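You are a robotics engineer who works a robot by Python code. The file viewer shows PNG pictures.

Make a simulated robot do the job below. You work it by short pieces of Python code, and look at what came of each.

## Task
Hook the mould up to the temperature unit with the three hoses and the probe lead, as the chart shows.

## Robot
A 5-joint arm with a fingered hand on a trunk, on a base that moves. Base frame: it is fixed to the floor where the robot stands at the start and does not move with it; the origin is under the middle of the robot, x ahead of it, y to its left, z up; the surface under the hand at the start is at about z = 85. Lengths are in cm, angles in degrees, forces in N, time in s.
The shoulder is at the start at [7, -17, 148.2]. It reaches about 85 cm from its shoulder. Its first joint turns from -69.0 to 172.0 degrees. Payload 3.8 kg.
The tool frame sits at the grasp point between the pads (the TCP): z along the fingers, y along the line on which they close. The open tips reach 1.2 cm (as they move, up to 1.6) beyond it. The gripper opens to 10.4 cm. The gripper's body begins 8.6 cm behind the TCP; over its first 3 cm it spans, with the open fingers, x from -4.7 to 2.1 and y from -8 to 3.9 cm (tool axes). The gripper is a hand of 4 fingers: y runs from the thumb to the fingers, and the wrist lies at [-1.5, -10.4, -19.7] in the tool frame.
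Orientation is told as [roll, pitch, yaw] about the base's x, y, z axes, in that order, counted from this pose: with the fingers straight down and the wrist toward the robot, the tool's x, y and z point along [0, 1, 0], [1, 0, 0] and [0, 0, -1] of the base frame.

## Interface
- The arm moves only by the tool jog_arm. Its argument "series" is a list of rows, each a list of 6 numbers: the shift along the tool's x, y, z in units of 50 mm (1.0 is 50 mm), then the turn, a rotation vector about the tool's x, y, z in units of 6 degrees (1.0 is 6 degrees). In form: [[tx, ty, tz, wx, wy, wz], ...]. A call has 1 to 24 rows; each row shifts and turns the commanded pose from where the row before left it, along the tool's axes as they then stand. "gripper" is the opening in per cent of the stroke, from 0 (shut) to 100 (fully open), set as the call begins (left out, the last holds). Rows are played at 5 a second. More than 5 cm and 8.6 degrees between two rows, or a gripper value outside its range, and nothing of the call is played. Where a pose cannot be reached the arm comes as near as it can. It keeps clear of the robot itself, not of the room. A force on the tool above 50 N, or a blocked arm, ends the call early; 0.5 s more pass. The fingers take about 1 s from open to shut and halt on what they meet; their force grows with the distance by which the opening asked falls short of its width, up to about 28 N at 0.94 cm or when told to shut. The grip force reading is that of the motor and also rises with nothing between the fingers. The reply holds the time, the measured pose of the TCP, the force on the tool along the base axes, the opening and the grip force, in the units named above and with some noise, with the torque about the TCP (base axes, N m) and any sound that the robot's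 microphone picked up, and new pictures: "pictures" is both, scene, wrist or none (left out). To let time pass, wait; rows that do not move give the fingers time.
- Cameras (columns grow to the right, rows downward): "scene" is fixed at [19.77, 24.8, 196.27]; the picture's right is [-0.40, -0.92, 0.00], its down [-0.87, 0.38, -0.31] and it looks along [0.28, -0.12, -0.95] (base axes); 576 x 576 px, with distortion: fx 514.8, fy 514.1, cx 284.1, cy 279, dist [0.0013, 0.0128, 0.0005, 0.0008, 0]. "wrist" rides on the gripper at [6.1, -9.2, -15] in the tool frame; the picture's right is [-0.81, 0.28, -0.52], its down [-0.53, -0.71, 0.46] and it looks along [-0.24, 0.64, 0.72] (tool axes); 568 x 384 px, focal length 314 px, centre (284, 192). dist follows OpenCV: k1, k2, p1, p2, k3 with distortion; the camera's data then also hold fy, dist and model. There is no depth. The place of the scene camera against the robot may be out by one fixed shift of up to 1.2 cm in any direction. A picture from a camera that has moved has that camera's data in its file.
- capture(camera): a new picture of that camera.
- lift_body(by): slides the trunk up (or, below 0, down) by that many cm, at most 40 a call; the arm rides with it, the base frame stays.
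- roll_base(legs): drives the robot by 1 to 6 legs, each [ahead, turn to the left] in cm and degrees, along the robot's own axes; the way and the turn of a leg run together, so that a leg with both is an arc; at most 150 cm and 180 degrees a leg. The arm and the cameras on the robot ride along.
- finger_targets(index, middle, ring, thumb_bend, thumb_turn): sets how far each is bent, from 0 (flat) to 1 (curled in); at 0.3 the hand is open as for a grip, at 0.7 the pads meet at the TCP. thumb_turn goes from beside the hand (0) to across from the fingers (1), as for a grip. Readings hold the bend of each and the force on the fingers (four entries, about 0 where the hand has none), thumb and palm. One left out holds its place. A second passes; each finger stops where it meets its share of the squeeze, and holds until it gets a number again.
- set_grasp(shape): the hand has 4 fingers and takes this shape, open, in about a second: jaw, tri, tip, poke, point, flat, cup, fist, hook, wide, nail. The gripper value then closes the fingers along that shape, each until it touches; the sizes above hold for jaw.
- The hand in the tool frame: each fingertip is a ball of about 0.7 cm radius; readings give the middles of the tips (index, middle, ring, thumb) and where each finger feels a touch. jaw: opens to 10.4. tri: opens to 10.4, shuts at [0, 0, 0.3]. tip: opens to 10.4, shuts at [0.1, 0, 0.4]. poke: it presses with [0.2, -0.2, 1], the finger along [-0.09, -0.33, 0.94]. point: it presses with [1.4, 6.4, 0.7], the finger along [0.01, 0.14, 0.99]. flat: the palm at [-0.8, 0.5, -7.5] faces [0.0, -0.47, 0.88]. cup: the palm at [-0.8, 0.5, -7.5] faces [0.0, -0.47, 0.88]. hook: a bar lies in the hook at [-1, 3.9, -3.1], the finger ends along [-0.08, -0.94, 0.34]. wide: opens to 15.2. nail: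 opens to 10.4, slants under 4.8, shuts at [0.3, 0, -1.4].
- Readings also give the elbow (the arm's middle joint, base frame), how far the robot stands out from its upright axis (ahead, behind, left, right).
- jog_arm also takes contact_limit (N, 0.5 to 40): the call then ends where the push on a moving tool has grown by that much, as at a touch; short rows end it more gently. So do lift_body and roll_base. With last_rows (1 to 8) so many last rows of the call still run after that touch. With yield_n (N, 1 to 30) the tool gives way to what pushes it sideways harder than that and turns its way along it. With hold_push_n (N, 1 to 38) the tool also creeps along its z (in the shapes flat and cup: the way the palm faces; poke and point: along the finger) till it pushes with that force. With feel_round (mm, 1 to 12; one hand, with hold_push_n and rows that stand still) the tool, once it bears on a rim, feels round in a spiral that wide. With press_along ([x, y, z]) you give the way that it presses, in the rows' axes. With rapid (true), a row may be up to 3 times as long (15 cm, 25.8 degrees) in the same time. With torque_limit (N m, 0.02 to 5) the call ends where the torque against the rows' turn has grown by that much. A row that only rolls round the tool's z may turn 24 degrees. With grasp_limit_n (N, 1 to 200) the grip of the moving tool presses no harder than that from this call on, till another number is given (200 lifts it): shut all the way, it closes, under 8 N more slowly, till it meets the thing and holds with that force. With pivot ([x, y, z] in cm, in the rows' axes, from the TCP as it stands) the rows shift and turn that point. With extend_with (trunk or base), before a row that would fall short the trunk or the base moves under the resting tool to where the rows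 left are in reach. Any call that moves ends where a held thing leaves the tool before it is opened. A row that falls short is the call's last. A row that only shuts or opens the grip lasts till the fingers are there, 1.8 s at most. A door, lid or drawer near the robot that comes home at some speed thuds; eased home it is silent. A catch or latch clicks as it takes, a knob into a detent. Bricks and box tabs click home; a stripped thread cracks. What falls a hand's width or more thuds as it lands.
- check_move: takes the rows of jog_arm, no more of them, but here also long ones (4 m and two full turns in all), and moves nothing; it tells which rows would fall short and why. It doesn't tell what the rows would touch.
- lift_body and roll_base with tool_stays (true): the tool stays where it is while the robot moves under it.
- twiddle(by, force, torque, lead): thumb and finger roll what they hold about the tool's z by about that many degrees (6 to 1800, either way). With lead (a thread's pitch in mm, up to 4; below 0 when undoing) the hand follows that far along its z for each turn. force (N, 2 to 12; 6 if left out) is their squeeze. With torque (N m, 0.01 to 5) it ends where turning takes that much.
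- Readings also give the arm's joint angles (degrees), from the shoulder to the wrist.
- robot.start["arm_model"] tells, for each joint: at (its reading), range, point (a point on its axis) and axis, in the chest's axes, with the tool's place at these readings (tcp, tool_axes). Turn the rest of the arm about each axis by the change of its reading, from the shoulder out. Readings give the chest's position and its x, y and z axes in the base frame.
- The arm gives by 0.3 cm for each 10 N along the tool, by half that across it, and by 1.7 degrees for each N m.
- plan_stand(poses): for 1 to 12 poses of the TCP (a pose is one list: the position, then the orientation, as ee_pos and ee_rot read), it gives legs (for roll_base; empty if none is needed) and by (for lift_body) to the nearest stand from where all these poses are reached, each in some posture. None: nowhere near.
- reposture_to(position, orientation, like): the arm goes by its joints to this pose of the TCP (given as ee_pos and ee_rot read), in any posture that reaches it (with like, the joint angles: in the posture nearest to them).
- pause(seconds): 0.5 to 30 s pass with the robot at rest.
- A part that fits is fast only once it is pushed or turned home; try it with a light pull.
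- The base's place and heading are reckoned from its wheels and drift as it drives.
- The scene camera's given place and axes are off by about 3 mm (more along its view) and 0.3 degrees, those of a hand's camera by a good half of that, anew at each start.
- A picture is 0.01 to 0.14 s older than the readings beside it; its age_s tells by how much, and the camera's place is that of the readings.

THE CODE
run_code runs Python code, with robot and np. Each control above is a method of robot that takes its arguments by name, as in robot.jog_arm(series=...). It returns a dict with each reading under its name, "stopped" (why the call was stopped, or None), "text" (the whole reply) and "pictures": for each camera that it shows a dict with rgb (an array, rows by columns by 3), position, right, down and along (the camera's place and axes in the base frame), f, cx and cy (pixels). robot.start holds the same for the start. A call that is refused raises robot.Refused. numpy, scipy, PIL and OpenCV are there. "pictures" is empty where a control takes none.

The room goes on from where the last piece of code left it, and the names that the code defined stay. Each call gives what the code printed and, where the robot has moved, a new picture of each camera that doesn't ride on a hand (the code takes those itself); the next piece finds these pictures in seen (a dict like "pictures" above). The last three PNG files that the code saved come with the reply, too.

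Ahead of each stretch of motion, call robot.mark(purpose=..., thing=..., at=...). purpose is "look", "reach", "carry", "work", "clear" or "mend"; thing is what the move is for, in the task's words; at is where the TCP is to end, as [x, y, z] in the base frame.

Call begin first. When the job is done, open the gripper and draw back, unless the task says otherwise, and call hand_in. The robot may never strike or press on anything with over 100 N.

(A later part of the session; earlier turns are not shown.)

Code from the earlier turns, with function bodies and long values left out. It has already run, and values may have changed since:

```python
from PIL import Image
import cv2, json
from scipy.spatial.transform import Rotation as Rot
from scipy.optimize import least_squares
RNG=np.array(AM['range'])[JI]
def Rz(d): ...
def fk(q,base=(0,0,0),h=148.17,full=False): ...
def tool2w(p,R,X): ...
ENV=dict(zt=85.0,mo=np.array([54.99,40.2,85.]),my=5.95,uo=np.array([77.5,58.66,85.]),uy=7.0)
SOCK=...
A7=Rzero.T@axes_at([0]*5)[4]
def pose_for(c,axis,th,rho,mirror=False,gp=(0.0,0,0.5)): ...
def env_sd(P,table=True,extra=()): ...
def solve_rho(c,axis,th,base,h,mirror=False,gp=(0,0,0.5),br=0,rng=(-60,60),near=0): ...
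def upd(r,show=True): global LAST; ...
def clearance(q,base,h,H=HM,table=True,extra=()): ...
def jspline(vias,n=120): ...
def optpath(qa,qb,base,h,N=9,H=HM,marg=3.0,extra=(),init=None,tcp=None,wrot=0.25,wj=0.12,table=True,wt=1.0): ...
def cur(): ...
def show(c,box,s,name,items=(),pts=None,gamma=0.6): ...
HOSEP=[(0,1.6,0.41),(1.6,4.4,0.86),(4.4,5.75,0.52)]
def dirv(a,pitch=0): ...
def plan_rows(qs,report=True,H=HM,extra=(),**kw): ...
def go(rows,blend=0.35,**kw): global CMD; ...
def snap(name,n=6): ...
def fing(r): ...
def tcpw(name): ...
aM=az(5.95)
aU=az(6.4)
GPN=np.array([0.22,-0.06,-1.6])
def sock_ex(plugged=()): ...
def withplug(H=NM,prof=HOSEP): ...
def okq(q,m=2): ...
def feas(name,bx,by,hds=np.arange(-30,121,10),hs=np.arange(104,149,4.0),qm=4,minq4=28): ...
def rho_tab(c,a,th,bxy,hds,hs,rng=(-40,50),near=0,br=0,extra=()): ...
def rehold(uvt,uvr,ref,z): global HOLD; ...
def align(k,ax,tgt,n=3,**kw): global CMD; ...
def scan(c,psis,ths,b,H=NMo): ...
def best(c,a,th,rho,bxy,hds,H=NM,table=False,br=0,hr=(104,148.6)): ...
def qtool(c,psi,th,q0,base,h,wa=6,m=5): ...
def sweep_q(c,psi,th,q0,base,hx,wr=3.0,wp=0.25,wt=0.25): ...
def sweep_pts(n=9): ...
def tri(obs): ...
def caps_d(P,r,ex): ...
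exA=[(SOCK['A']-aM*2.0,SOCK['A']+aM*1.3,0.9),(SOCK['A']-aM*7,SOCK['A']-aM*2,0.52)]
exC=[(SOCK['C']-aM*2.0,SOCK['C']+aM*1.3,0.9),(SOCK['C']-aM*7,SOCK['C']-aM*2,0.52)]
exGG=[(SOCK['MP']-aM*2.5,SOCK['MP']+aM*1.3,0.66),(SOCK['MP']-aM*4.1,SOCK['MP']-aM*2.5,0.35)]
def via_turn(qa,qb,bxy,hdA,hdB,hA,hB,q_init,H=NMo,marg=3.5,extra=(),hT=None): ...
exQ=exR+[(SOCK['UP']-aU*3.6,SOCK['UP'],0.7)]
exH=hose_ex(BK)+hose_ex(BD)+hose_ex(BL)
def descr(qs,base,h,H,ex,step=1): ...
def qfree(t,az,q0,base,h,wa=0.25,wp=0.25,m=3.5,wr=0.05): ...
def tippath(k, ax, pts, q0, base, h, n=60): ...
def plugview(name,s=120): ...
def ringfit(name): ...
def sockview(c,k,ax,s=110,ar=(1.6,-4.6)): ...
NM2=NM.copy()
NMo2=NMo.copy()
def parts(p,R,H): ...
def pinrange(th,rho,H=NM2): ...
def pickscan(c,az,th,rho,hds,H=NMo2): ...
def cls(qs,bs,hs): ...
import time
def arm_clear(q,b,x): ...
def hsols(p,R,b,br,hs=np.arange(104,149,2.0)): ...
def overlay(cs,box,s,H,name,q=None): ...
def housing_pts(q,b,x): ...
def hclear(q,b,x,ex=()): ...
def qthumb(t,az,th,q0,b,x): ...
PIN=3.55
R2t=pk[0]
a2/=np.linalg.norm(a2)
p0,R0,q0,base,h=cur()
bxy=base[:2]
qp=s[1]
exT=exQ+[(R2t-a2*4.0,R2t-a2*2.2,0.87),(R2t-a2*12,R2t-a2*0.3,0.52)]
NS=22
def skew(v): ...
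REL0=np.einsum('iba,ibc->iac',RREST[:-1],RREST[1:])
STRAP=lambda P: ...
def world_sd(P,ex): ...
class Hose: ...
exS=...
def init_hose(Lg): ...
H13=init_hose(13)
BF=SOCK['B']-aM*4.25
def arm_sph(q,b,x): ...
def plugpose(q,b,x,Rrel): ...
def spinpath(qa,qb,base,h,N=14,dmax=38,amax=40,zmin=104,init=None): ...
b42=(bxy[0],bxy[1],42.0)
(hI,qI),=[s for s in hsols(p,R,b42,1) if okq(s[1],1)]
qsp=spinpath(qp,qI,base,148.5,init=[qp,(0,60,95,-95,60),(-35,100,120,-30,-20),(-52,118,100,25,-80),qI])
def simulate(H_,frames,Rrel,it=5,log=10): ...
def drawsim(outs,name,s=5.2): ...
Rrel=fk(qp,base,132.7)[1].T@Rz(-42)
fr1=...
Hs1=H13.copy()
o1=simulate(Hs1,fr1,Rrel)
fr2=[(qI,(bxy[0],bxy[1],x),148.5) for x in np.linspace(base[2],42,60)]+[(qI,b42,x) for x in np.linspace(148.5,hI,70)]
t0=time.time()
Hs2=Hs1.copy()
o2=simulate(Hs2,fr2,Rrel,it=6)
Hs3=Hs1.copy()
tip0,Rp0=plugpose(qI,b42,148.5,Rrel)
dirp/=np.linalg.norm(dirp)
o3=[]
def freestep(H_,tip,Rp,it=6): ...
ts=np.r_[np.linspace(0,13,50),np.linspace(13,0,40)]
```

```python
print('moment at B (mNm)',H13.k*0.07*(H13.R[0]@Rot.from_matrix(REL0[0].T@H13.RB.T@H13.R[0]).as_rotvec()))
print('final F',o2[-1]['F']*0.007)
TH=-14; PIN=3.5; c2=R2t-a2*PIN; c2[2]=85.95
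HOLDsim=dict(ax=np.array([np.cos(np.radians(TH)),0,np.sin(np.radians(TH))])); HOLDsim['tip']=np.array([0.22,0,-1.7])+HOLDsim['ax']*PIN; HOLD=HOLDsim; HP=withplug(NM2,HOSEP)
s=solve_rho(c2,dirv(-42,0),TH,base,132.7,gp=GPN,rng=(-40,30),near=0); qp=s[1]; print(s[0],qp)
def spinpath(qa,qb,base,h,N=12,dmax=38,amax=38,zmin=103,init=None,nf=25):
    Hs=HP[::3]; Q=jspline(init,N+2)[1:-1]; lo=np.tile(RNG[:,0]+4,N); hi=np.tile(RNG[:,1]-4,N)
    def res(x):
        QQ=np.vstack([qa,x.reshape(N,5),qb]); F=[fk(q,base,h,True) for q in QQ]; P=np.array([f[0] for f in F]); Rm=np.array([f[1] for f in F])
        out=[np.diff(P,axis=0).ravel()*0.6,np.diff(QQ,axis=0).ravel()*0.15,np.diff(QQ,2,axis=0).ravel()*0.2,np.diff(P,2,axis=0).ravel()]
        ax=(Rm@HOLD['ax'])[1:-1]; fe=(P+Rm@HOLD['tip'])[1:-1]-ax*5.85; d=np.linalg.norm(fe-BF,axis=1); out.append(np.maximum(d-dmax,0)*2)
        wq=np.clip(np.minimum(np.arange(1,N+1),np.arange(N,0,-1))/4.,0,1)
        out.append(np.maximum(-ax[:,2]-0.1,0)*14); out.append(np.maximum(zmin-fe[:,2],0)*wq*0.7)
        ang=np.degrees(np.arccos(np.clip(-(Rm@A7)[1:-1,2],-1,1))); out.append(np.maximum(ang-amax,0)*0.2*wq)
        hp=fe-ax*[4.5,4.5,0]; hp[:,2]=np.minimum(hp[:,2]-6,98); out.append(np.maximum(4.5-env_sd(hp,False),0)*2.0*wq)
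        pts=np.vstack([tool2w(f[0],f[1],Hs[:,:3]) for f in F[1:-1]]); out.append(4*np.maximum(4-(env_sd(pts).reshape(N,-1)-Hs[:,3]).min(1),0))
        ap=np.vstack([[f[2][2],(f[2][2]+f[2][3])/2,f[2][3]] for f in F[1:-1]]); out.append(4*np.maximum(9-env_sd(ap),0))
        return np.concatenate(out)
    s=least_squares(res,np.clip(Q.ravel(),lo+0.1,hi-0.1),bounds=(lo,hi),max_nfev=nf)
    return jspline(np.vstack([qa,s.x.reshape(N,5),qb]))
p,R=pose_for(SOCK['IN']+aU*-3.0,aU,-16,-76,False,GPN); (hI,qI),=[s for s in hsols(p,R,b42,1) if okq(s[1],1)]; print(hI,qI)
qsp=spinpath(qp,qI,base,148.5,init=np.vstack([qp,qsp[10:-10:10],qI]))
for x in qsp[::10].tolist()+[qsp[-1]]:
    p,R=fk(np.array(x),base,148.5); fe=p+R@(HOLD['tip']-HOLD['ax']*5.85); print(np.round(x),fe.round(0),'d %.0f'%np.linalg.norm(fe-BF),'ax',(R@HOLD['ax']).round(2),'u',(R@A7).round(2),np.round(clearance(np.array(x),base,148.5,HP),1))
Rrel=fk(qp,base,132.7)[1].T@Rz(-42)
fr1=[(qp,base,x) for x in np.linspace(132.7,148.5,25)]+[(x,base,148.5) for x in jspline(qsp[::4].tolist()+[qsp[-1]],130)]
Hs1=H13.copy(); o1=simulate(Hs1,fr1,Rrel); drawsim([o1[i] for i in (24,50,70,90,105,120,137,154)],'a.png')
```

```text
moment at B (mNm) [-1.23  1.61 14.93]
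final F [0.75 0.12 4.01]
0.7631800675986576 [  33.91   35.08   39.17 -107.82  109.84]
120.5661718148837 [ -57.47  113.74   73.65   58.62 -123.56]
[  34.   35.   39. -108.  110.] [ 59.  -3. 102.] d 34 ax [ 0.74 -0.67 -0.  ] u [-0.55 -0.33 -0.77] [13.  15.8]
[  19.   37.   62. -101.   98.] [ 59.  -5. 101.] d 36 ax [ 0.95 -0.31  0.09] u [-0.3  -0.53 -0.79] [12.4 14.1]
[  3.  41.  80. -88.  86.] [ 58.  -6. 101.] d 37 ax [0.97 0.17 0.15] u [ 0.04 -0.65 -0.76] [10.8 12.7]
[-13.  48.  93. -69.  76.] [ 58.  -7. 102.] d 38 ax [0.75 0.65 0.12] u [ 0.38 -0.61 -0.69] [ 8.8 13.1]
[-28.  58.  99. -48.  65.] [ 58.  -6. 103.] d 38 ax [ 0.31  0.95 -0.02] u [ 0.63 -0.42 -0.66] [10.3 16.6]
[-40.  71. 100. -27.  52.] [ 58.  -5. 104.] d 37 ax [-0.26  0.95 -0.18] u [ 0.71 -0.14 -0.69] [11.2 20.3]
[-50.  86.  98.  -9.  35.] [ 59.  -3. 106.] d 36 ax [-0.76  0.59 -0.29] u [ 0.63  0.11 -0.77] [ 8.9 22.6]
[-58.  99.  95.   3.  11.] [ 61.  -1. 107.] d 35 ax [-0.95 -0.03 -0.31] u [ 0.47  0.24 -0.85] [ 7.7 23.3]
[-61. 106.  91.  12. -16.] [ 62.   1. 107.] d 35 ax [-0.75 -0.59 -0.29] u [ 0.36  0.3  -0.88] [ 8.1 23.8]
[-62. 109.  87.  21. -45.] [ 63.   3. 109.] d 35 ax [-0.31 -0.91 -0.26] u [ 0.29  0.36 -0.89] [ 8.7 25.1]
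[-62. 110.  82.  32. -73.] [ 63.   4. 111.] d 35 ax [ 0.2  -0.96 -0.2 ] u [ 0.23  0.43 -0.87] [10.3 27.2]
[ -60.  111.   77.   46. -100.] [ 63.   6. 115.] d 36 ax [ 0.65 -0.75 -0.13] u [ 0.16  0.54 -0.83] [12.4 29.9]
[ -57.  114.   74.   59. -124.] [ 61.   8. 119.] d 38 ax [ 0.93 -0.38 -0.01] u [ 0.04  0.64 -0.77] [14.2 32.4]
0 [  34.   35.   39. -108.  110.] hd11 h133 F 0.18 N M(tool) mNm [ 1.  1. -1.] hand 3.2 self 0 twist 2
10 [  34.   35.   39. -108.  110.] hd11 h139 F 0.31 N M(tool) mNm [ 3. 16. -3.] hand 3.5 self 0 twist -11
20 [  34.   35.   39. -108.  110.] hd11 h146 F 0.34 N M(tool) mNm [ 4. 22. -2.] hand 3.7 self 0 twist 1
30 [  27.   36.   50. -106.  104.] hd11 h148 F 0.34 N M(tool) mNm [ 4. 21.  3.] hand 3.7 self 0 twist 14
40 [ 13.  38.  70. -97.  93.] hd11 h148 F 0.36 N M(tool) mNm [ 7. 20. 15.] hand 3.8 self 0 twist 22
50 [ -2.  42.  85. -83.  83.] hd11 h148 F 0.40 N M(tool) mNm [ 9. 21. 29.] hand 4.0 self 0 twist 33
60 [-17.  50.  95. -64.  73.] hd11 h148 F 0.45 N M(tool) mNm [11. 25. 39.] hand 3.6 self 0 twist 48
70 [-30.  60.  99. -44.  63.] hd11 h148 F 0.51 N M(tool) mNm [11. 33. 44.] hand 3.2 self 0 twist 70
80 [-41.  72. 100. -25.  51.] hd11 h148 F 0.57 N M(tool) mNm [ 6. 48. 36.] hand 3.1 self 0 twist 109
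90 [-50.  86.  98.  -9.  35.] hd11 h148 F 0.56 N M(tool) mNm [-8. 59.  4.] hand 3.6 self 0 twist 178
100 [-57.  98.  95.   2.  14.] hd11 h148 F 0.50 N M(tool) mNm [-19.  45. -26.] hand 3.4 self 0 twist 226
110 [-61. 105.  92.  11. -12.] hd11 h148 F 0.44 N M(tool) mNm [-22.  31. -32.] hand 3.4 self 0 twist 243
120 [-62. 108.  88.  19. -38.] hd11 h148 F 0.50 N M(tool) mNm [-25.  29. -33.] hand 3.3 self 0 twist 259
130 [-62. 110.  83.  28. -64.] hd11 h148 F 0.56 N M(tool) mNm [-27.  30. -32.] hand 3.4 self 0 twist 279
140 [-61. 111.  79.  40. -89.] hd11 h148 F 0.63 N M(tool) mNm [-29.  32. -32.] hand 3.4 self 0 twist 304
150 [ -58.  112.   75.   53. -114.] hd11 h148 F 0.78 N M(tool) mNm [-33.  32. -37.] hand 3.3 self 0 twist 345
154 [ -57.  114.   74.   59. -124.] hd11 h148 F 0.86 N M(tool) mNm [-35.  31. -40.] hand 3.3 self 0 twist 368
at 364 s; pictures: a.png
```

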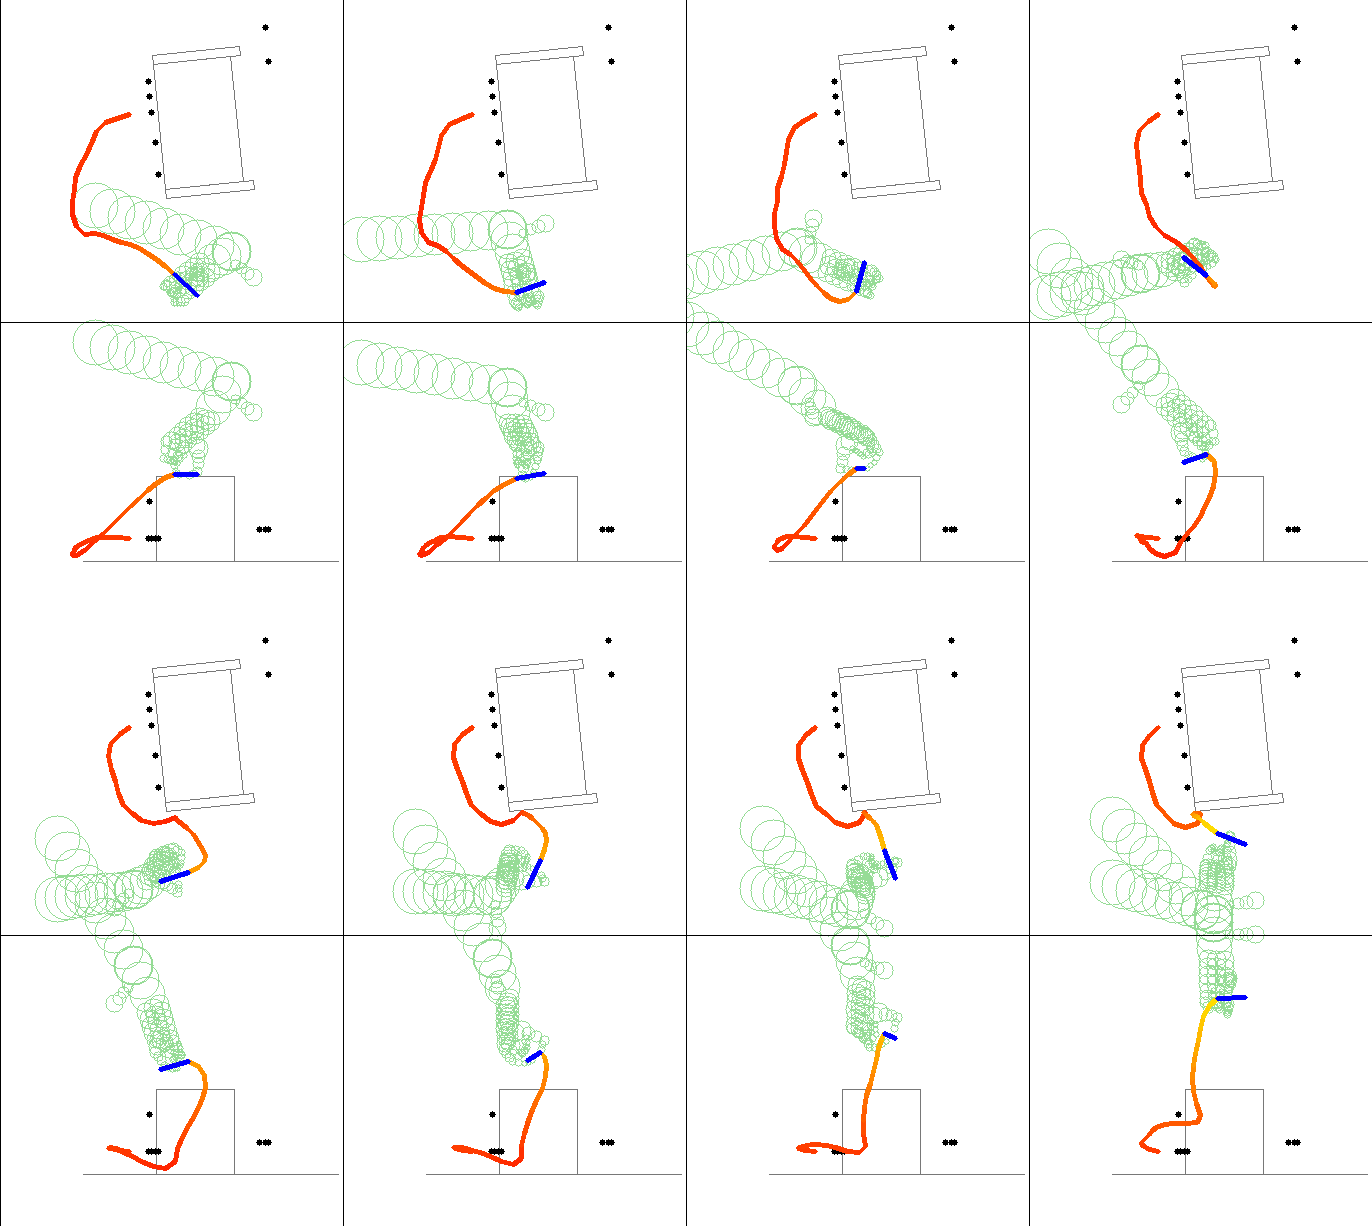

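```python
def spinpath(qa,qb,base,h,N=12,dmax=36,amax=42,zmin=103,init=None,nf=25,xmax=47):
    Hs=HP[::3]; Q=jspline(init,N+2)[1:-1]; lo=np.tile(RNG[:,0]+4,N); hi=np.tile(RNG[:,1]-5,N)
    def res(x):
        QQ=np.vstack([qa,x.reshape(N,5),qb]); F=[fk(q,base,h,True) for q in QQ]; P=np.array([f[0] for f in F]); Rm=np.array([f[1] for f in F])
        out=[np.diff(P,axis=0).ravel()*0.6,np.diff(QQ,axis=0).ravel()*0.15,np.diff(QQ,2,axis=0).ravel()*0.2,np.diff(P,2,axis=0).ravel()]
        ax=(Rm@HOLD['ax'])[1:-1]; fe=(P+Rm@HOLD['tip'])[1:-1]-ax*5.85; d=np.linalg.norm(fe-BF,axis=1); out.append(np.maximum(d-dmax,0)*2)
        wq=np.clip(np.minimum(np.arange(1,N+1),np.arange(N,0,-1))/4.,0,1)**2
        out.append(np.maximum(-ax[:,2]-0.1,0)*12); out.append(np.maximum(zmin-fe[:,2],0)*wq*0.7)
        ang=np.degrees(np.arccos(np.clip(-(Rm@A7)[1:-1,2],-1,1))); out.append(np.maximum(ang-amax,0)*0.2*wq)
        out.append(np.maximum(fe[:,0]-4*ax[:,0]-xmax-3,0)*0.8*wq)
        pts=np.vstack([tool2w(f[0],f[1],Hs[:,:3]) for f in F[1:-1]]); out.append(4*np.maximum(4-(env_sd(pts).reshape(N,-1)-Hs[:,3]).min(1),0))
        ap=np.vstack([[f[2][2],(f[2][2]+f[2][3])/2,f[2][3]] for f in F[1:-1]]); out.append(4*np.maximum(9-env_sd(ap),0))
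        return np.concatenate(out)
    s=least_squares(res,np.clip(Q.ravel(),lo+0.1,hi-0.1),bounds=(lo,hi),max_nfev=nf)
    return jspline(np.vstack([qa,s.x.reshape(N,5),qb]))
qE=np.array([-57,110,95,45,-112.])
for hd in (base[2],42): p,R=fk(qE,(bxy[0],bxy[1],hd),148.5); print(p+R@HOLD['tip'],R@HOLD['ax'],R@A7)
qsp=spinpath(qp,qE,base,148.5,init=[qp,(9,34,88,-111,59),(-24,42,128,-84,14),(-49,70,130,-32,-29),(-55,95,115,15,-76),qE])
for x in qsp[::10].tolist()+[qsp[-1]]:
    p,R=fk(np.array(x),base,148.5); fe=p+R@(HOLD['tip']-HOLD['ax']*5.85); print(np.round(x),fe.round(0),'d %.0f'%np.linalg.norm(fe-BF),'ax',(R@HOLD['ax']).round(2),'u',(R@A7).round(2),np.round(clearance(np.array(x),base,148.5,HP),1))
fr1=[(qp,base,x) for x in np.linspace(132.7,148.5,25)]+[(x,base,148.5) for x in jspline(qsp[::4].tolist()+[qsp[-1]],130)]+[(qE,(bxy[0],bxy[1],x),148.5) for x in np.linspace(base[2],42,50)]+[(x,b42,148.5) for x in np.linspace(qE,qI,25)]
Hs1=H13.copy(); o1=simulate(Hs1,fr1,Rrel); drawsim([o1[i] for i in (55,80,105,130,154,180,204,229)],'a.png')
```

```text
[ 60.05  14.2  114.75] [ 0.84 -0.48 -0.25] [-0.01  0.73 -0.68]
[ 67.07  42.51 114.75] [ 0.97  0.01 -0.25] [-0.38  0.62 -0.68]
[  34.   35.   39. -108.  110.] [ 59.  -3. 102.] d 34 ax [ 0.74 -0.67 -0.  ] u [-0.55 -0.33 -0.77] [13.  15.8]
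[  20.   35.   61. -108.   95.] [ 57.  -3. 101.] d 34 ax [ 0.94 -0.34 -0.03] u [-0.41 -0.49 -0.77] [11.1 13.5]
[   6.   37.   81. -102.   80.] [ 55.  -2. 101.] d 33 ax [ 0.99  0.11 -0.05] u [-0.17 -0.6  -0.78] [ 8.5 12.1]
[ -9.  40.  98. -92.  65.] [ 53.  -1. 101.] d 32 ax [ 0.81  0.58 -0.09] u [ 0.12 -0.63 -0.77] [ 7.2 12.3]
[-24.  45. 111. -78.  49.] [ 51.   0. 102.] d 30 ax [ 0.39  0.91 -0.17] u [ 0.38 -0.52 -0.76] [ 7.  15.6]
[-37.  52. 119. -63.  30.] [ 49.   3. 103.] d 29 ax [-0.19  0.94 -0.29] u [ 0.54 -0.33 -0.77] [ 5.1 19.7]
[-47.  60. 123. -50.   7.] [ 48.   5. 104.] d 27 ax [-0.7   0.61 -0.37] u [ 0.58 -0.13 -0.8 ] [ 6.8 22.8]
[-56.  69. 125. -39. -17.] [ 48.   8. 104.] d 25 ax [-0.93  0.03 -0.37] u [ 0.55  0.04 -0.84] [ 8.5 24.5]
[-61.  79. 124. -29. -43.] [ 48.  11. 105.] d 23 ax [-0.76 -0.56 -0.32] u [ 0.48  0.18 -0.86] [ 8.8 24.5]
[-62.  87. 120. -17. -68.] [ 50.  13. 105.] d 22 ax [-0.3  -0.92 -0.25] u [ 0.42  0.31 -0.86] [ 6.7 23.1]
[-61.  95. 113.  -0. -89.] [ 52.  15. 107.] d 22 ax [ 0.22 -0.95 -0.21] u [ 0.33  0.46 -0.83] [ 4.3 21.5]
[ -59.  102.  104.   23. -104.] [ 54.  16. 111.] d 25 ax [ 0.62 -0.75 -0.21] u [ 0.19  0.62 -0.76] [ 4.6 21.6]
[ -57.  110.   95.   45. -112.] [ 55.  17. 116.] d 29 ax [ 0.84 -0.48 -0.25] u [-0.01  0.73 -0.68] [ 8.1 24.3]
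0 [  34.   35.   39. -108.  110.] hd11 h133 F 0.18 N M(tool) mNm [ 1.  1. -1.] hand 3.2 self 0 twist 2
10 [  34.   35.   39. -108.  110.] hd11 h139 F 0.31 N M(tool) mNm [ 3. 16. -3.] hand 3.5 self 0 twist -11
20 [  34.   35.   39. -108.  110.] hd11 h146 F 0.34 N M(tool) mNm [ 4. 22. -2.] hand 3.7 self 0 twist 1
30 [  28.   35.   49. -108.  103.] hd11 h148 F 0.32 N M(tool) mNm [ 4. 23.  2.] hand 3.8 self 0 twist 14
40 [  15.   36.   69. -106.   89.] hd11 h148 F 0.31 N M(tool) mNm [ 6. 25. 10.] hand 3.9 self 0 twist 23
50 [   1.   38.   87. -100.   76.] hd11 h148 F 0.32 N M(tool) mNm [ 7. 27. 19.] hand 4.1 self 0 twist 35
60 [-12.  41. 102. -89.  62.] hd11 h148 F 0.34 N M(tool) mNm [ 7. 31. 25.] hand 3.8 self 0 twist 51
70 [-26.  46. 113. -75.  46.] hd11 h148 F 0.36 N M(tool) mNm [ 6. 38. 25.] hand 3.7 self 0 twist 75
80 [-38.  52. 120. -62.  28.] hd11 h148 F 0.37 N M(tool) mNm [-0. 45. 15.] hand 3.7 self 0 twist 112
90 [-47.  60. 123. -50.   7.] hd11 h148 F 0.42 N M(tool) mNm [-7. 50.  2.] hand 3.9 self 0 twist 150
100 [-55.  69. 125. -40. -15.] hd11 h148 F 0.46 N M(tool) mNm [-13.  50.  -7.] hand 3.7 self 0 twist 173
110 [-60.  77. 125. -31. -39.] hd11 h148 F 0.53 N M(tool) mNm [-18.  51. -18.] hand 3.6 self 0 twist 180
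120 [-62.  85. 121. -21. -63.] hd11 h148 F 0.30 N M(tool) mNm [-18.  30. -19.] hand 3.6 self 0 twist 160
130 [-62.  92. 115.  -6. -83.] hd11 h148 F 0.40 N M(tool) mNm [-21.  31. -28.] hand 3.5 self 0 twist 151
140 [-60.  99. 107.  13. -99.] hd11 h148 F 0.93 N M(tool) mNm [-29.  35. -55.] hand 3.2 self 0 twist 151
150 [ -58.  107.   99.   36. -109.] hd11 h148 F 2.76 N M(tool) mNm [ -46.   39. -118.] hand 2.7 self 0 twist 149
160 [ -57.  110.   95.   45. -112.] hd15 h148 F 0.33 N M(tool) mNm [-21.  13. -30.] hand 3.0 self 2 twist 190
170 [ -57.  110.   95.   45. -112.] hd21 h148 F 0.31 N M(tool) mNm [-22.   8. -29.] hand 2.9 self 2 twist 209
180 [ -57.  110.   95.   45. -112.] hd27 h148 F 0.35 N M(tool) mNm [-24.   4. -31.] hand 2.7 self 4 twist 232
190 [ -57.  110.   95.   45. -112.] hd33 h148 F 0.45 N M(tool) mNm [-26.   1. -34.] hand 2.5 self 2 twist 259
200 [ -57.  110.   95.   45. -112.] hd40 h148 F 0.60 N M(tool) mNm [-29.  -3. -38.] hand 2.4 self 3 twist 291
210 [ -57.  111.   91.   48. -114.] hd42 h148 F 0.57 N M(tool) mNm [-27.  -0. -33.] hand 2.6 self 2 twist 302
220 [ -57.  112.   82.   54. -119.] hd42 h148 F 1.05 N M(tool) mNm [-26.   0. -40.] hand 2.7 self 3 twist 292
229 [ -57.  114.   74.   59. -124.] hd42 h148 F 1.41 N M(tool) mNm [-24.   5. -43.] hand 2.8 self 1 twist 281
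at 364 s; pictures: a.png
```

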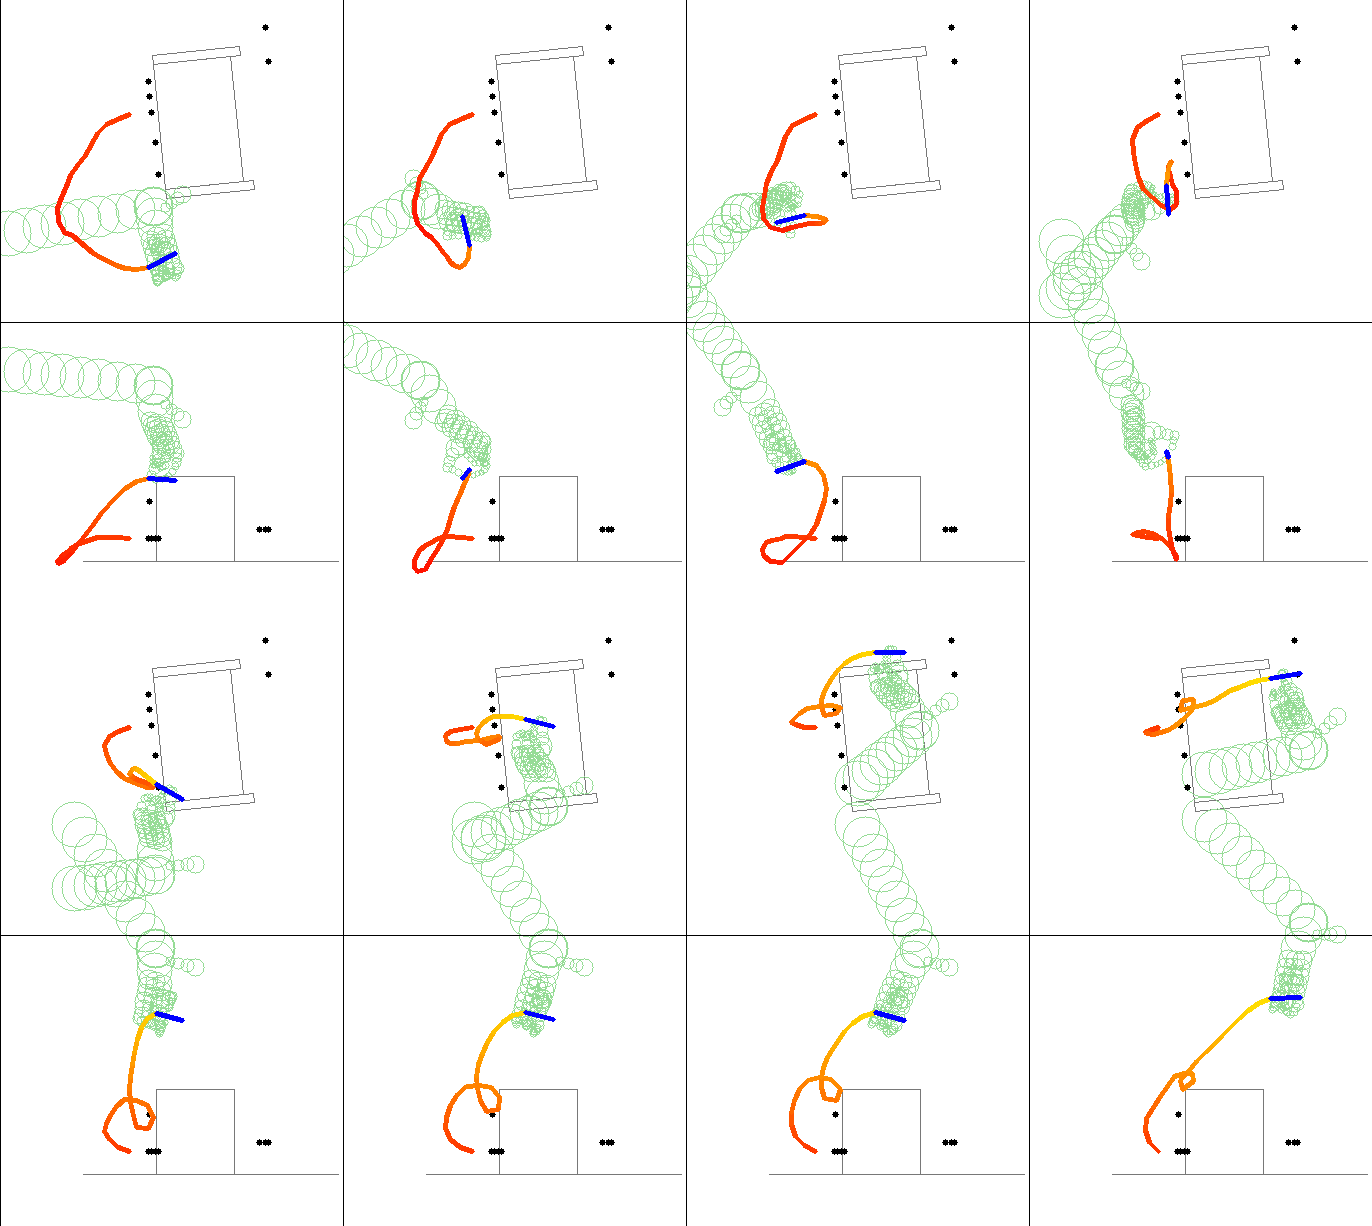

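```python
exS=exA+exC+exGG+exH+[(SOCK['D']-aM*2,SOCK['D']+aM*1.3,0.9),(SOCK['B']-aM*2.2,SOCK['B']+aM*1.3,0.86)]+sock_ex(('OUT','UP'))[:3]+exQ[8:12]
def spinpath(qa,qb,base,h,N=12,dmin=35,dmax=39,amax=48,init=None,nf=25,xmax=47):
    Hs=HP[::3]; Q=jspline(init,N+2)[1:-1]; lo=np.tile(RNG[:,0]+4,N); hi=np.tile(RNG[:,1]-5,N)
    def res(x):
        QQ=np.vstack([qa,x.reshape(N,5),qb]); F=[fk(q,base,h,True) for q in QQ]; P=np.array([f[0] for f in F]); Rm=np.array([f[1] for f in F])
        out=[np.diff(P,axis=0).ravel()*0.5,np.diff(QQ,axis=0).ravel()*0.15,np.diff(QQ,2,axis=0).ravel()*0.2,np.diff(P,2,axis=0).ravel()*0.8]
        ax=(Rm@HOLD['ax'])[1:-1]; fe=(P+Rm@HOLD['tip'])[1:-1]-ax*5.85; d=np.linalg.norm(fe-BF,axis=1); out.append(np.maximum(d-dmax,0)*2)
        wq=np.clip(np.minimum(np.arange(1,N+1),np.arange(N,0,-1))/3.5,0,1)**2
        out.append(np.maximum(dmin-d,0)*1.2*wq); out.append(np.maximum(-ax[:,2]-0.1,0)*12)
        ang=np.degrees(np.arccos(np.clip(-(Rm@A7)[1:-1,2],-1,1))); out.append(np.maximum(ang-amax,0)*0.2*wq)
        out.append(np.maximum(fe[:,0]-4*ax[:,0]-xmax-3,0)*0.8*wq)
        pts=np.vstack([tool2w(f[0],f[1],Hs[:,:3]) for f in F[1:-1]]); out.append(4*np.maximum(4-(env_sd(pts).reshape(N,-1)-Hs[:,3]).min(1),0))
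        ap=np.vstack([[f[2][2],(f[2][2]+f[2][3])/2,f[2][3]] for f in F[1:-1]]); out.append(4*np.maximum(9-env_sd(ap),0))
        return np.concatenate(out)
    s=least_squares(res,np.clip(Q.ravel(),lo+0.1,hi-0.1),bounds=(lo,hi),max_nfev=nf)
    return jspline(np.vstack([qa,s.x.reshape(N,5),qb]))
b36=(bxy[0],bxy[1],36.5); p,R=pose_for(SOCK['IN']+aU*-3.0,aU,-16,-76,False,GPN); (hI,qI),=[s for s in hsols(p,R,b36,1) if okq(s[1],1)]; print(hI,qI,arm_clear(qI,b36,hI),hclear(qI,b36,hI))
qsp=spinpath(qp,qI,base,148.5,init=[qp,(6,37,81,-102,80),(-28,55,108,-60,55),(-50,90,112,-25,10),(-58,115,110,5,-50),(-56,122,95,35,-90),qI])
for x in qsp[::10].tolist()+[qsp[-1]]:
    p,R=fk(np.array(x),base,148.5); fe=p+R@(HOLD['tip']-HOLD['ax']*5.85); print(np.round(x),fe.round(0),'d %.0f'%np.linalg.norm(fe-BF),'ax',(R@HOLD['ax']).round(2),'u',(R@A7).round(2),np.round(clearance(np.array(x),base,148.5,HP),1))
fr1=[(qp,base,x) for x in np.linspace(132.7,148.5,25)]+[(x,base,148.5) for x in jspline(qsp[::4].tolist()+[qsp[-1]],130)]+[(qI,(bxy[0],bxy[1],x),148.5) for x in np.linspace(base[2],36.5,45)]+[(qI,b36,x) for x in np.linspace(148.5,hI+13,35)]
Hs1=H13.copy(); o1=simulate(Hs1,fr1,Rrel); drawsim([o1[i] for i in (70,95,115,135,154,177,199,234)],'a.png')
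```

```text
114.91629481006166 [ -51.92  121.6    76.3    61.35 -118.75] 4.020174706055861 3.1429436072855843
[  34.   35.   39. -108.  110.] [ 59.  -3. 102.] d 34 ax [ 0.74 -0.67 -0.  ] u [-0.55 -0.33 -0.77] [13.  15.8]
[ 19.  36.  55. -98.  93.] [57. -5. 98.] d 35 ax [ 0.96 -0.28 -0.01] u [-0.36 -0.51 -0.78] [11.4 12.3]
[  5.  38.  69. -85.  77.] [55. -7. 96.] d 36 ax [ 0.98  0.21 -0.04] u [-0.1  -0.62 -0.78] [7.4 9.3]
[-10.  41.  79. -69.  60.] [53. -8. 95.] d 37 ax [ 0.75  0.66 -0.11] u [ 0.17 -0.62 -0.76] [3.5 9.3]
[-23.  46.  87. -53.  43.] [51. -9. 94.] d 37 ax [ 0.3   0.93 -0.23] u [ 0.4  -0.52 -0.75] [ 7.8 13.3]
[-35.  52.  92. -37.  23.] [49. -9. 95.] d 37 ax [-0.26  0.9  -0.35] u [ 0.54 -0.36 -0.77] [ 7.9 18.3]
[-46.  58.  94. -24.   0.] [48. -8. 96.] d 37 ax [-0.73  0.55 -0.41] u [ 0.57 -0.18 -0.8 ] [ 8.9 22.5]
[-54.  66.  94. -13. -24.] [47. -8. 98.] d 37 ax [-0.93 -0.01 -0.37] u [ 0.54 -0.04 -0.84] [ 9.5 25.6]
[-60.  73.  92.  -2. -49.] [48. -6. 99.] d 36 ax [-0.78 -0.56 -0.28] u [ 0.49  0.1  -0.87] [10.5 27.4]
[-62.  79.  87.  12. -73.] [ 50.  -5. 101.] d 35 ax [-0.37 -0.91 -0.22] u [ 0.45  0.24 -0.86] [12.2 28.3]
[-62.  88.  81.  28. -95.] [ 53.  -2. 105.] d 34 ax [ 0.18 -0.97 -0.17] u [ 0.38  0.42 -0.82] [14.2 28.8]
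[ -58.  102.   78.   47. -111.] [ 59.   5. 113.] d 35 ax [ 0.69 -0.71 -0.13] u [ 0.21  0.61 -0.76] [11.7 29.3]
[ -52.  122.   76.   61. -119.] [ 64.  13. 125.] d 41 ax [ 0.96 -0.29 -0.01] u [-0.02  0.64 -0.77] [17.9 35.3]
0 [  34.   35.   39. -108.  110.] hd11 h133 F 0.18 N M(tool) mNm [ 1.  1. -1.] hand 3.2 self 0 twist 2
10 [  34.   35.   39. -108.  110.] hd11 h139 F 0.31 N M(tool) mNm [ 3. 16. -3.] hand 3.5 self 0 twist -11
20 [  34.   35.   39. -108.  110.] hd11 h146 F 0.34 N M(tool) mNm [ 4. 22. -2.] hand 3.7 self 0 twist 1
30 [  27.   35.   47. -104.  102.] hd11 h148 F 0.31 N M(tool) mNm [ 5. 21.  4.] hand 3.8 self 0 twist 12
40 [ 14.  37.  61. -93.  87.] hd11 h148 F 0.32 N M(tool) mNm [ 7. 21. 17.] hand 3.9 self 0 twist 18
50 [  0.  39.  72. -80.  72.] hd11 h148 F 0.35 N M(tool) mNm [10. 23. 30.] hand 3.8 self 0 twist 26
60 [-13.  42.  81. -65.  57.] hd11 h148 F 0.41 N M(tool) mNm [12. 26. 40.] hand 3.4 self 0 twist 35
70 [-25.  46.  88. -50.  40.] hd11 h148 F 0.50 N M(tool) mNm [12. 30. 45.] hand 3.0 self 0 twist 49
80 [-36.  52.  92. -36.  21.] hd11 h148 F 0.60 N M(tool) mNm [ 8. 42. 39.] hand 2.7 self 0 twist 83
90 [-46.  58.  94. -24.   0.] hd11 h148 F 0.56 N M(tool) mNm [-13.  54.  -9.] hand 3.2 self 0 twist 200
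100 [-54.  65.  94. -14. -22.] hd11 h148 F 0.37 N M(tool) mNm [-22.  37. -21.] hand 3.4 self 0 twist 260
110 [-60.  72.  92.  -3. -45.] hd11 h148 F 0.25 N M(tool) mNm [-25.  27. -17.] hand 3.4 self 0 twist 289
120 [-62.  78.  88.   8. -68.] hd11 h148 F 0.42 N M(tool) mNm [-32.  25. -29.] hand 3.2 self 0 twist 313
130 [-62.  85.  83.  23. -89.] hd11 h148 F 0.86 N M(tool) mNm [-37.  21. -42.] hand 3.0 self 0 twist 302
140 [ -60.   96.   79.   40. -105.] hd11 h148 F 0.61 N M(tool) mNm [-32.  25. -24.] hand 3.4 self 0 twist 279
150 [ -55.  113.   77.   56. -116.] hd11 h148 F 0.89 N M(tool) mNm [-34.  27. -37.] hand 3.2 self 0 twist 345
160 [ -52.  122.   76.   61. -119.] hd14 h148 F 0.70 N M(tool) mNm [-27.  22. -31.] hand 3.2 self 0 twist 373
170 [ -52.  122.   76.   61. -119.] hd20 h148 F 0.72 N M(tool) mNm [-26.  18. -33.] hand 3.1 self 0 twist 371
180 [ -52.  122.   76.   61. -119.] hd26 h148 F 0.76 N M(tool) mNm [-27.  15. -34.] hand 3.0 self 0 twist 385
190 [ -52.  122.   76.   61. -119.] hd31 h148 F 0.80 N M(tool) mNm [-28.  12. -35.] hand 3.0 self 0 twist 413
200 [ -52.  122.   76.   61. -119.] hd36 h148 F 0.84 N M(tool) mNm [-29.  11. -35.] hand 2.9 self 0 twist 450
210 [ -52.  122.   76.   61. -119.] hd36 h142 F 0.85 N M(tool) mNm [-23.   3. -27.] hand 2.9 self 1 twist 293
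220 [ -52.  122.   76.   61. -119.] hd36 h136 F 0.21 N M(tool) mNm [-17. -13.  -3.] hand 2.7 self 3 twist 279
230 [ -52.  122.   76.   61. -119.] hd36 h130 F 0.32 N M(tool) mNm [-14. -26.  -8.] hand 2.3 self 3 twist 249
234 [ -52.  122.   76.   61. -119.] hd36 h128 F 0.30 N M(tool) mNm [-13. -23.  -8.] hand 2.3 self 2 twist 238
at 364 s; pictures: a.png
```

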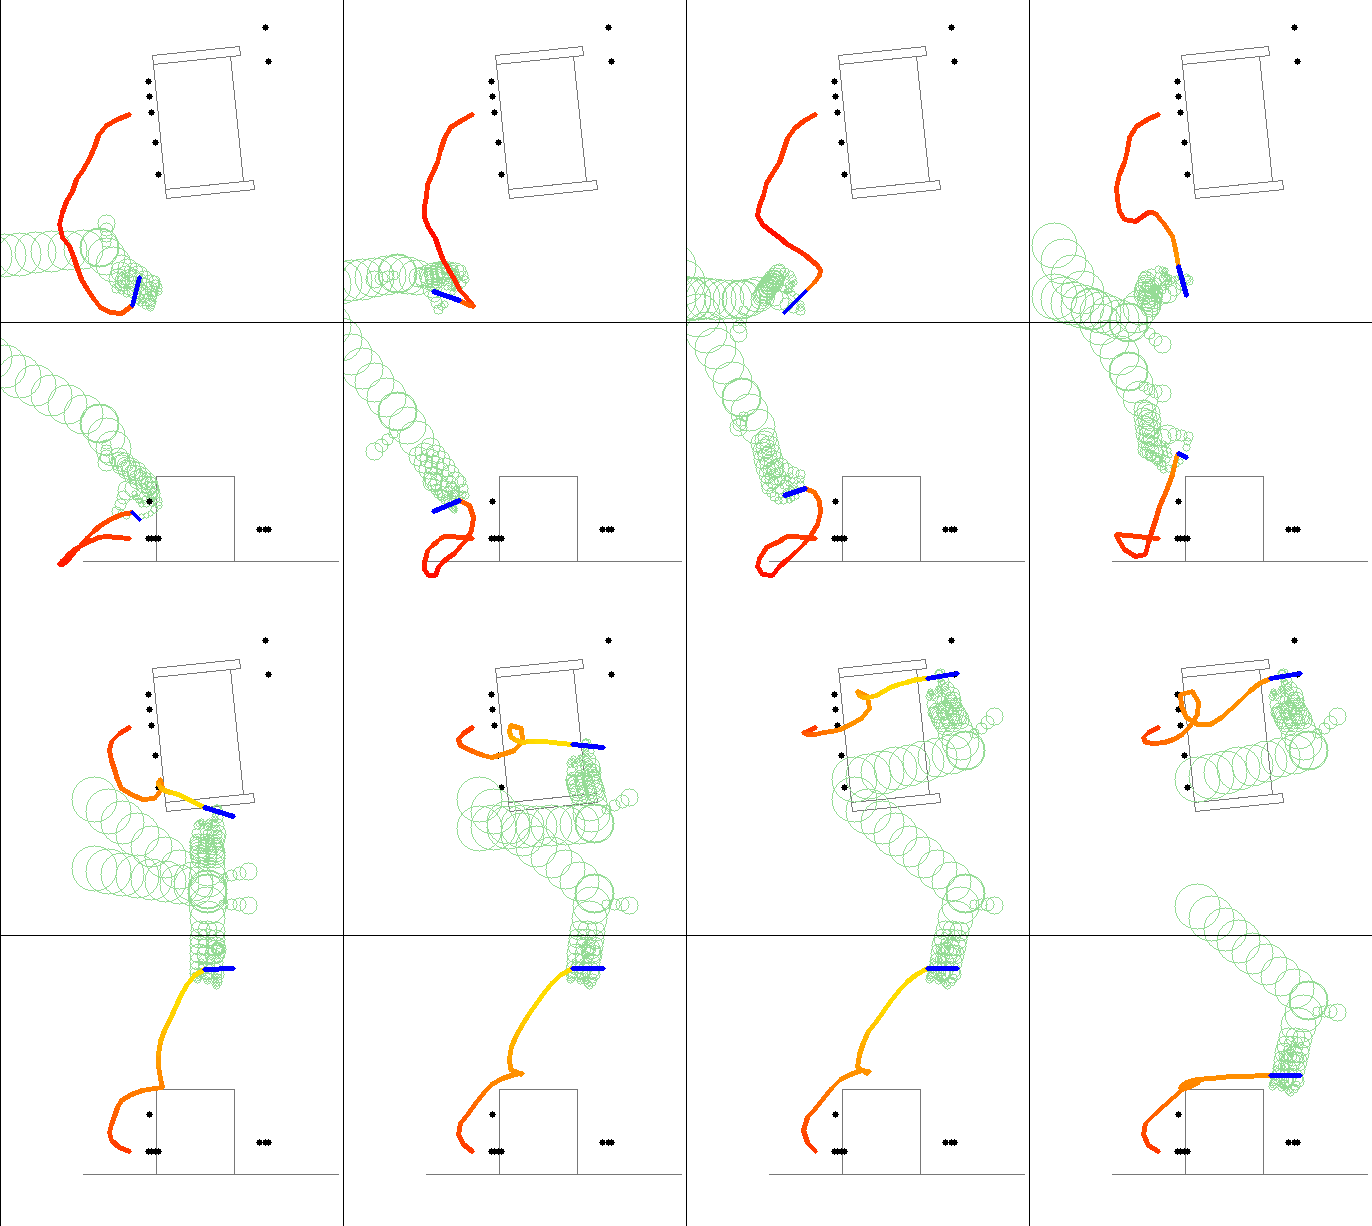

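```python
p0,R0,q0,base,h=cur(); s=solve_rho(c2,dirv(-42,0),TH,base,132.9,gp=GPN,rng=(-40,30),near=0); qp=s[1]; print(s[0],qp)
qs=optpath(q0,qp,base,h,N=8,H=NMo2,marg=np.array([3.5,3.5,3.5,3.2,3,2.7,2.3,1.7]),extra=exT)
rows,poses=plan_rows(qs,H=NMo2,extra=exT,jmax=10); hc=min(hclear(x,base,h,exQ) for x in qs[::4]); cl=min(clearance(x,base,h,NMo2,True,exT)[0] for x in qs[::4]); print(hc,cl)
assert hc>3 and cl>1.2
r=go(rows,gripper=23)
c=snap('s5',6); p,R=tcpw('s5'); pin=p+R@np.array(GPN); print('pin',pin,c2)
show(c,(170,150,370,330),5.5,'a.png',[(R2t,a2,[(0,1.6,0.41),(1.6,4.5,0.86),(4.5,5.85,0.52)])],[pin,pin-[0,0,pin[2]-85.9]],0.7)
```

```text
0.6404447562240163 [  34.05   35.     38.59 -107.29  109.86]
rows 14 max [0.08 0.11 0.12 0.32 0.45 1.11] hand clear 1.5 at 13 arm 4.2
4.035676934867064 1.6108324976419481
t 367.2 stop None pos [58.07, -4.54, 86.98] rot [-14.2, -0.7, -132.9] F [-0.5, -0.9, 0.4] gap 2.44 gf 0.0
   q [34.1, 35.0, 38.9, -107.9, 109.8] base [10.44, 41.53, 10.4] chest [10.76, 41.46, 135.33]
   | joints allow a turn about the tool's z of: [0.0, 0.0]
   meas-cmd [-0.05  0.04  0.1 ] [-0.08 -0.2  -0.02]
pin [60.43 -4.26 88.48] [60.41 -4.36 85.95]
at 367 s; pictures: scene, a.png
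```

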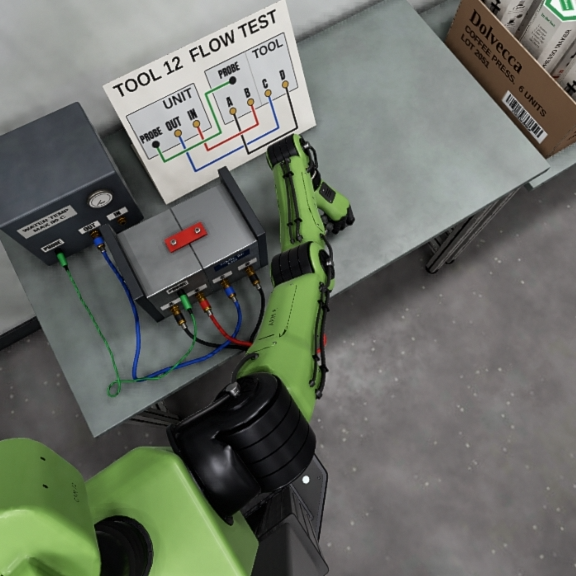

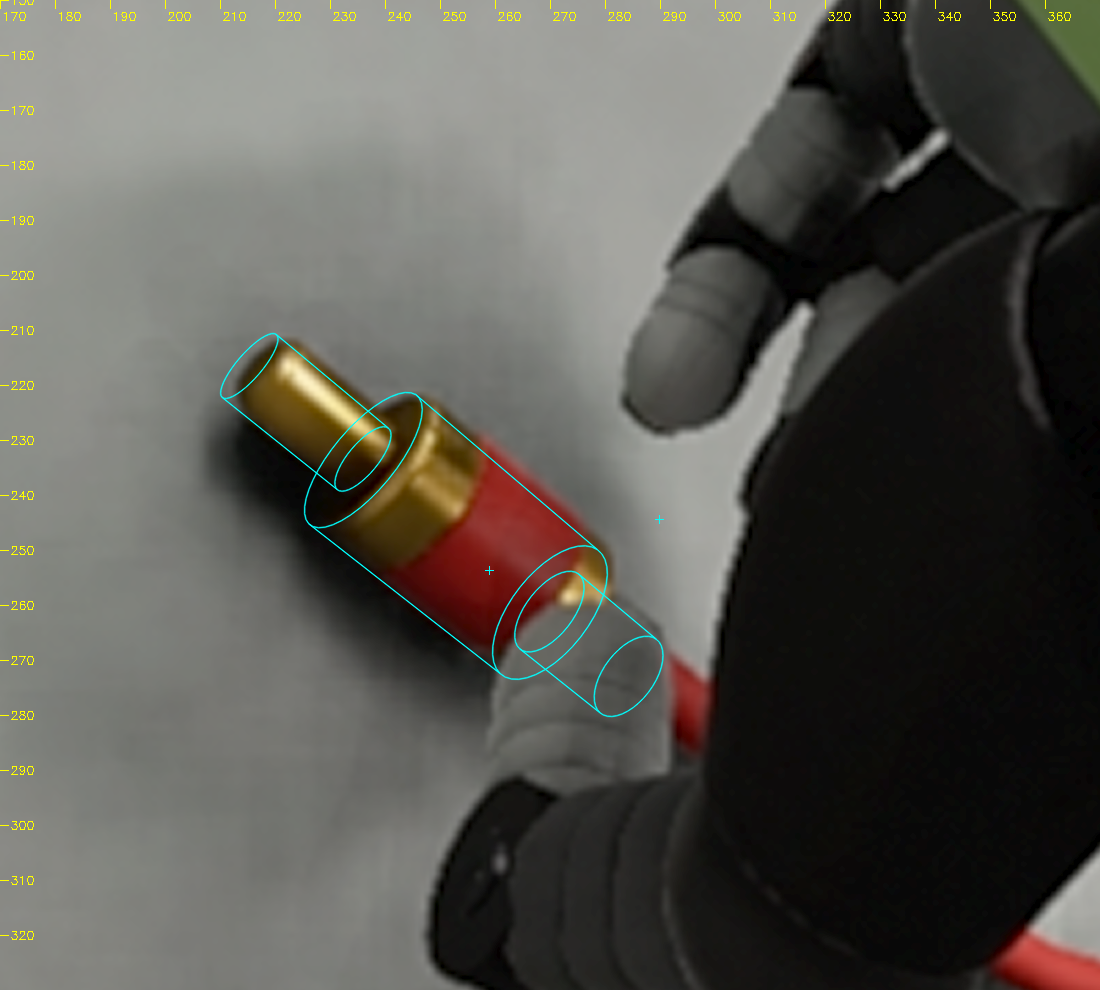

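```python
r=upd(robot.lift_body(by=float(-(pin[2]-85.85)),contact_limit=3)); CMD=None; fing(r)
c=snap('s6',4); p,R=tcpw('s6'); pin=p+R@np.array(GPN); print('pin',pin)
HOSEP=[(0,1.6,0.41),(1.6,4.5,0.86),(4.5,5.85,0.52)]
show(c,(190,150,370,310),6,'a.png',[(R2t,a2,HOSEP)],[pin],0.7)
```

```text
t 369.4 stop None pos [58.14, -4.62, 84.5] rot [-14.1, -0.6, -132.9] F [0.3, -0.2, 1.2] gap 2.47 gf 0.1
   q [34.1, 35.0, 38.6, -107.5, 109.8] base [10.44, 41.53, 10.4] chest [10.68, 41.51, 132.89]
   | touch: [[0.63, 1.49, -0.7], -, -, -]
  ff [1.7, 0.0, 0.0, 0.0, 0.1, 0.1] tips [0.27, 1.88, -1.39] [0.2, -1.96, -1.53] touch [[0.63, 1.49, -0.7], None, None, None] bend [0.72, 0.93, 0.95, 0.5, 1.0]
pin [60.5  -4.29 86.01]
at 369 s; pictures: scene, a.png
```

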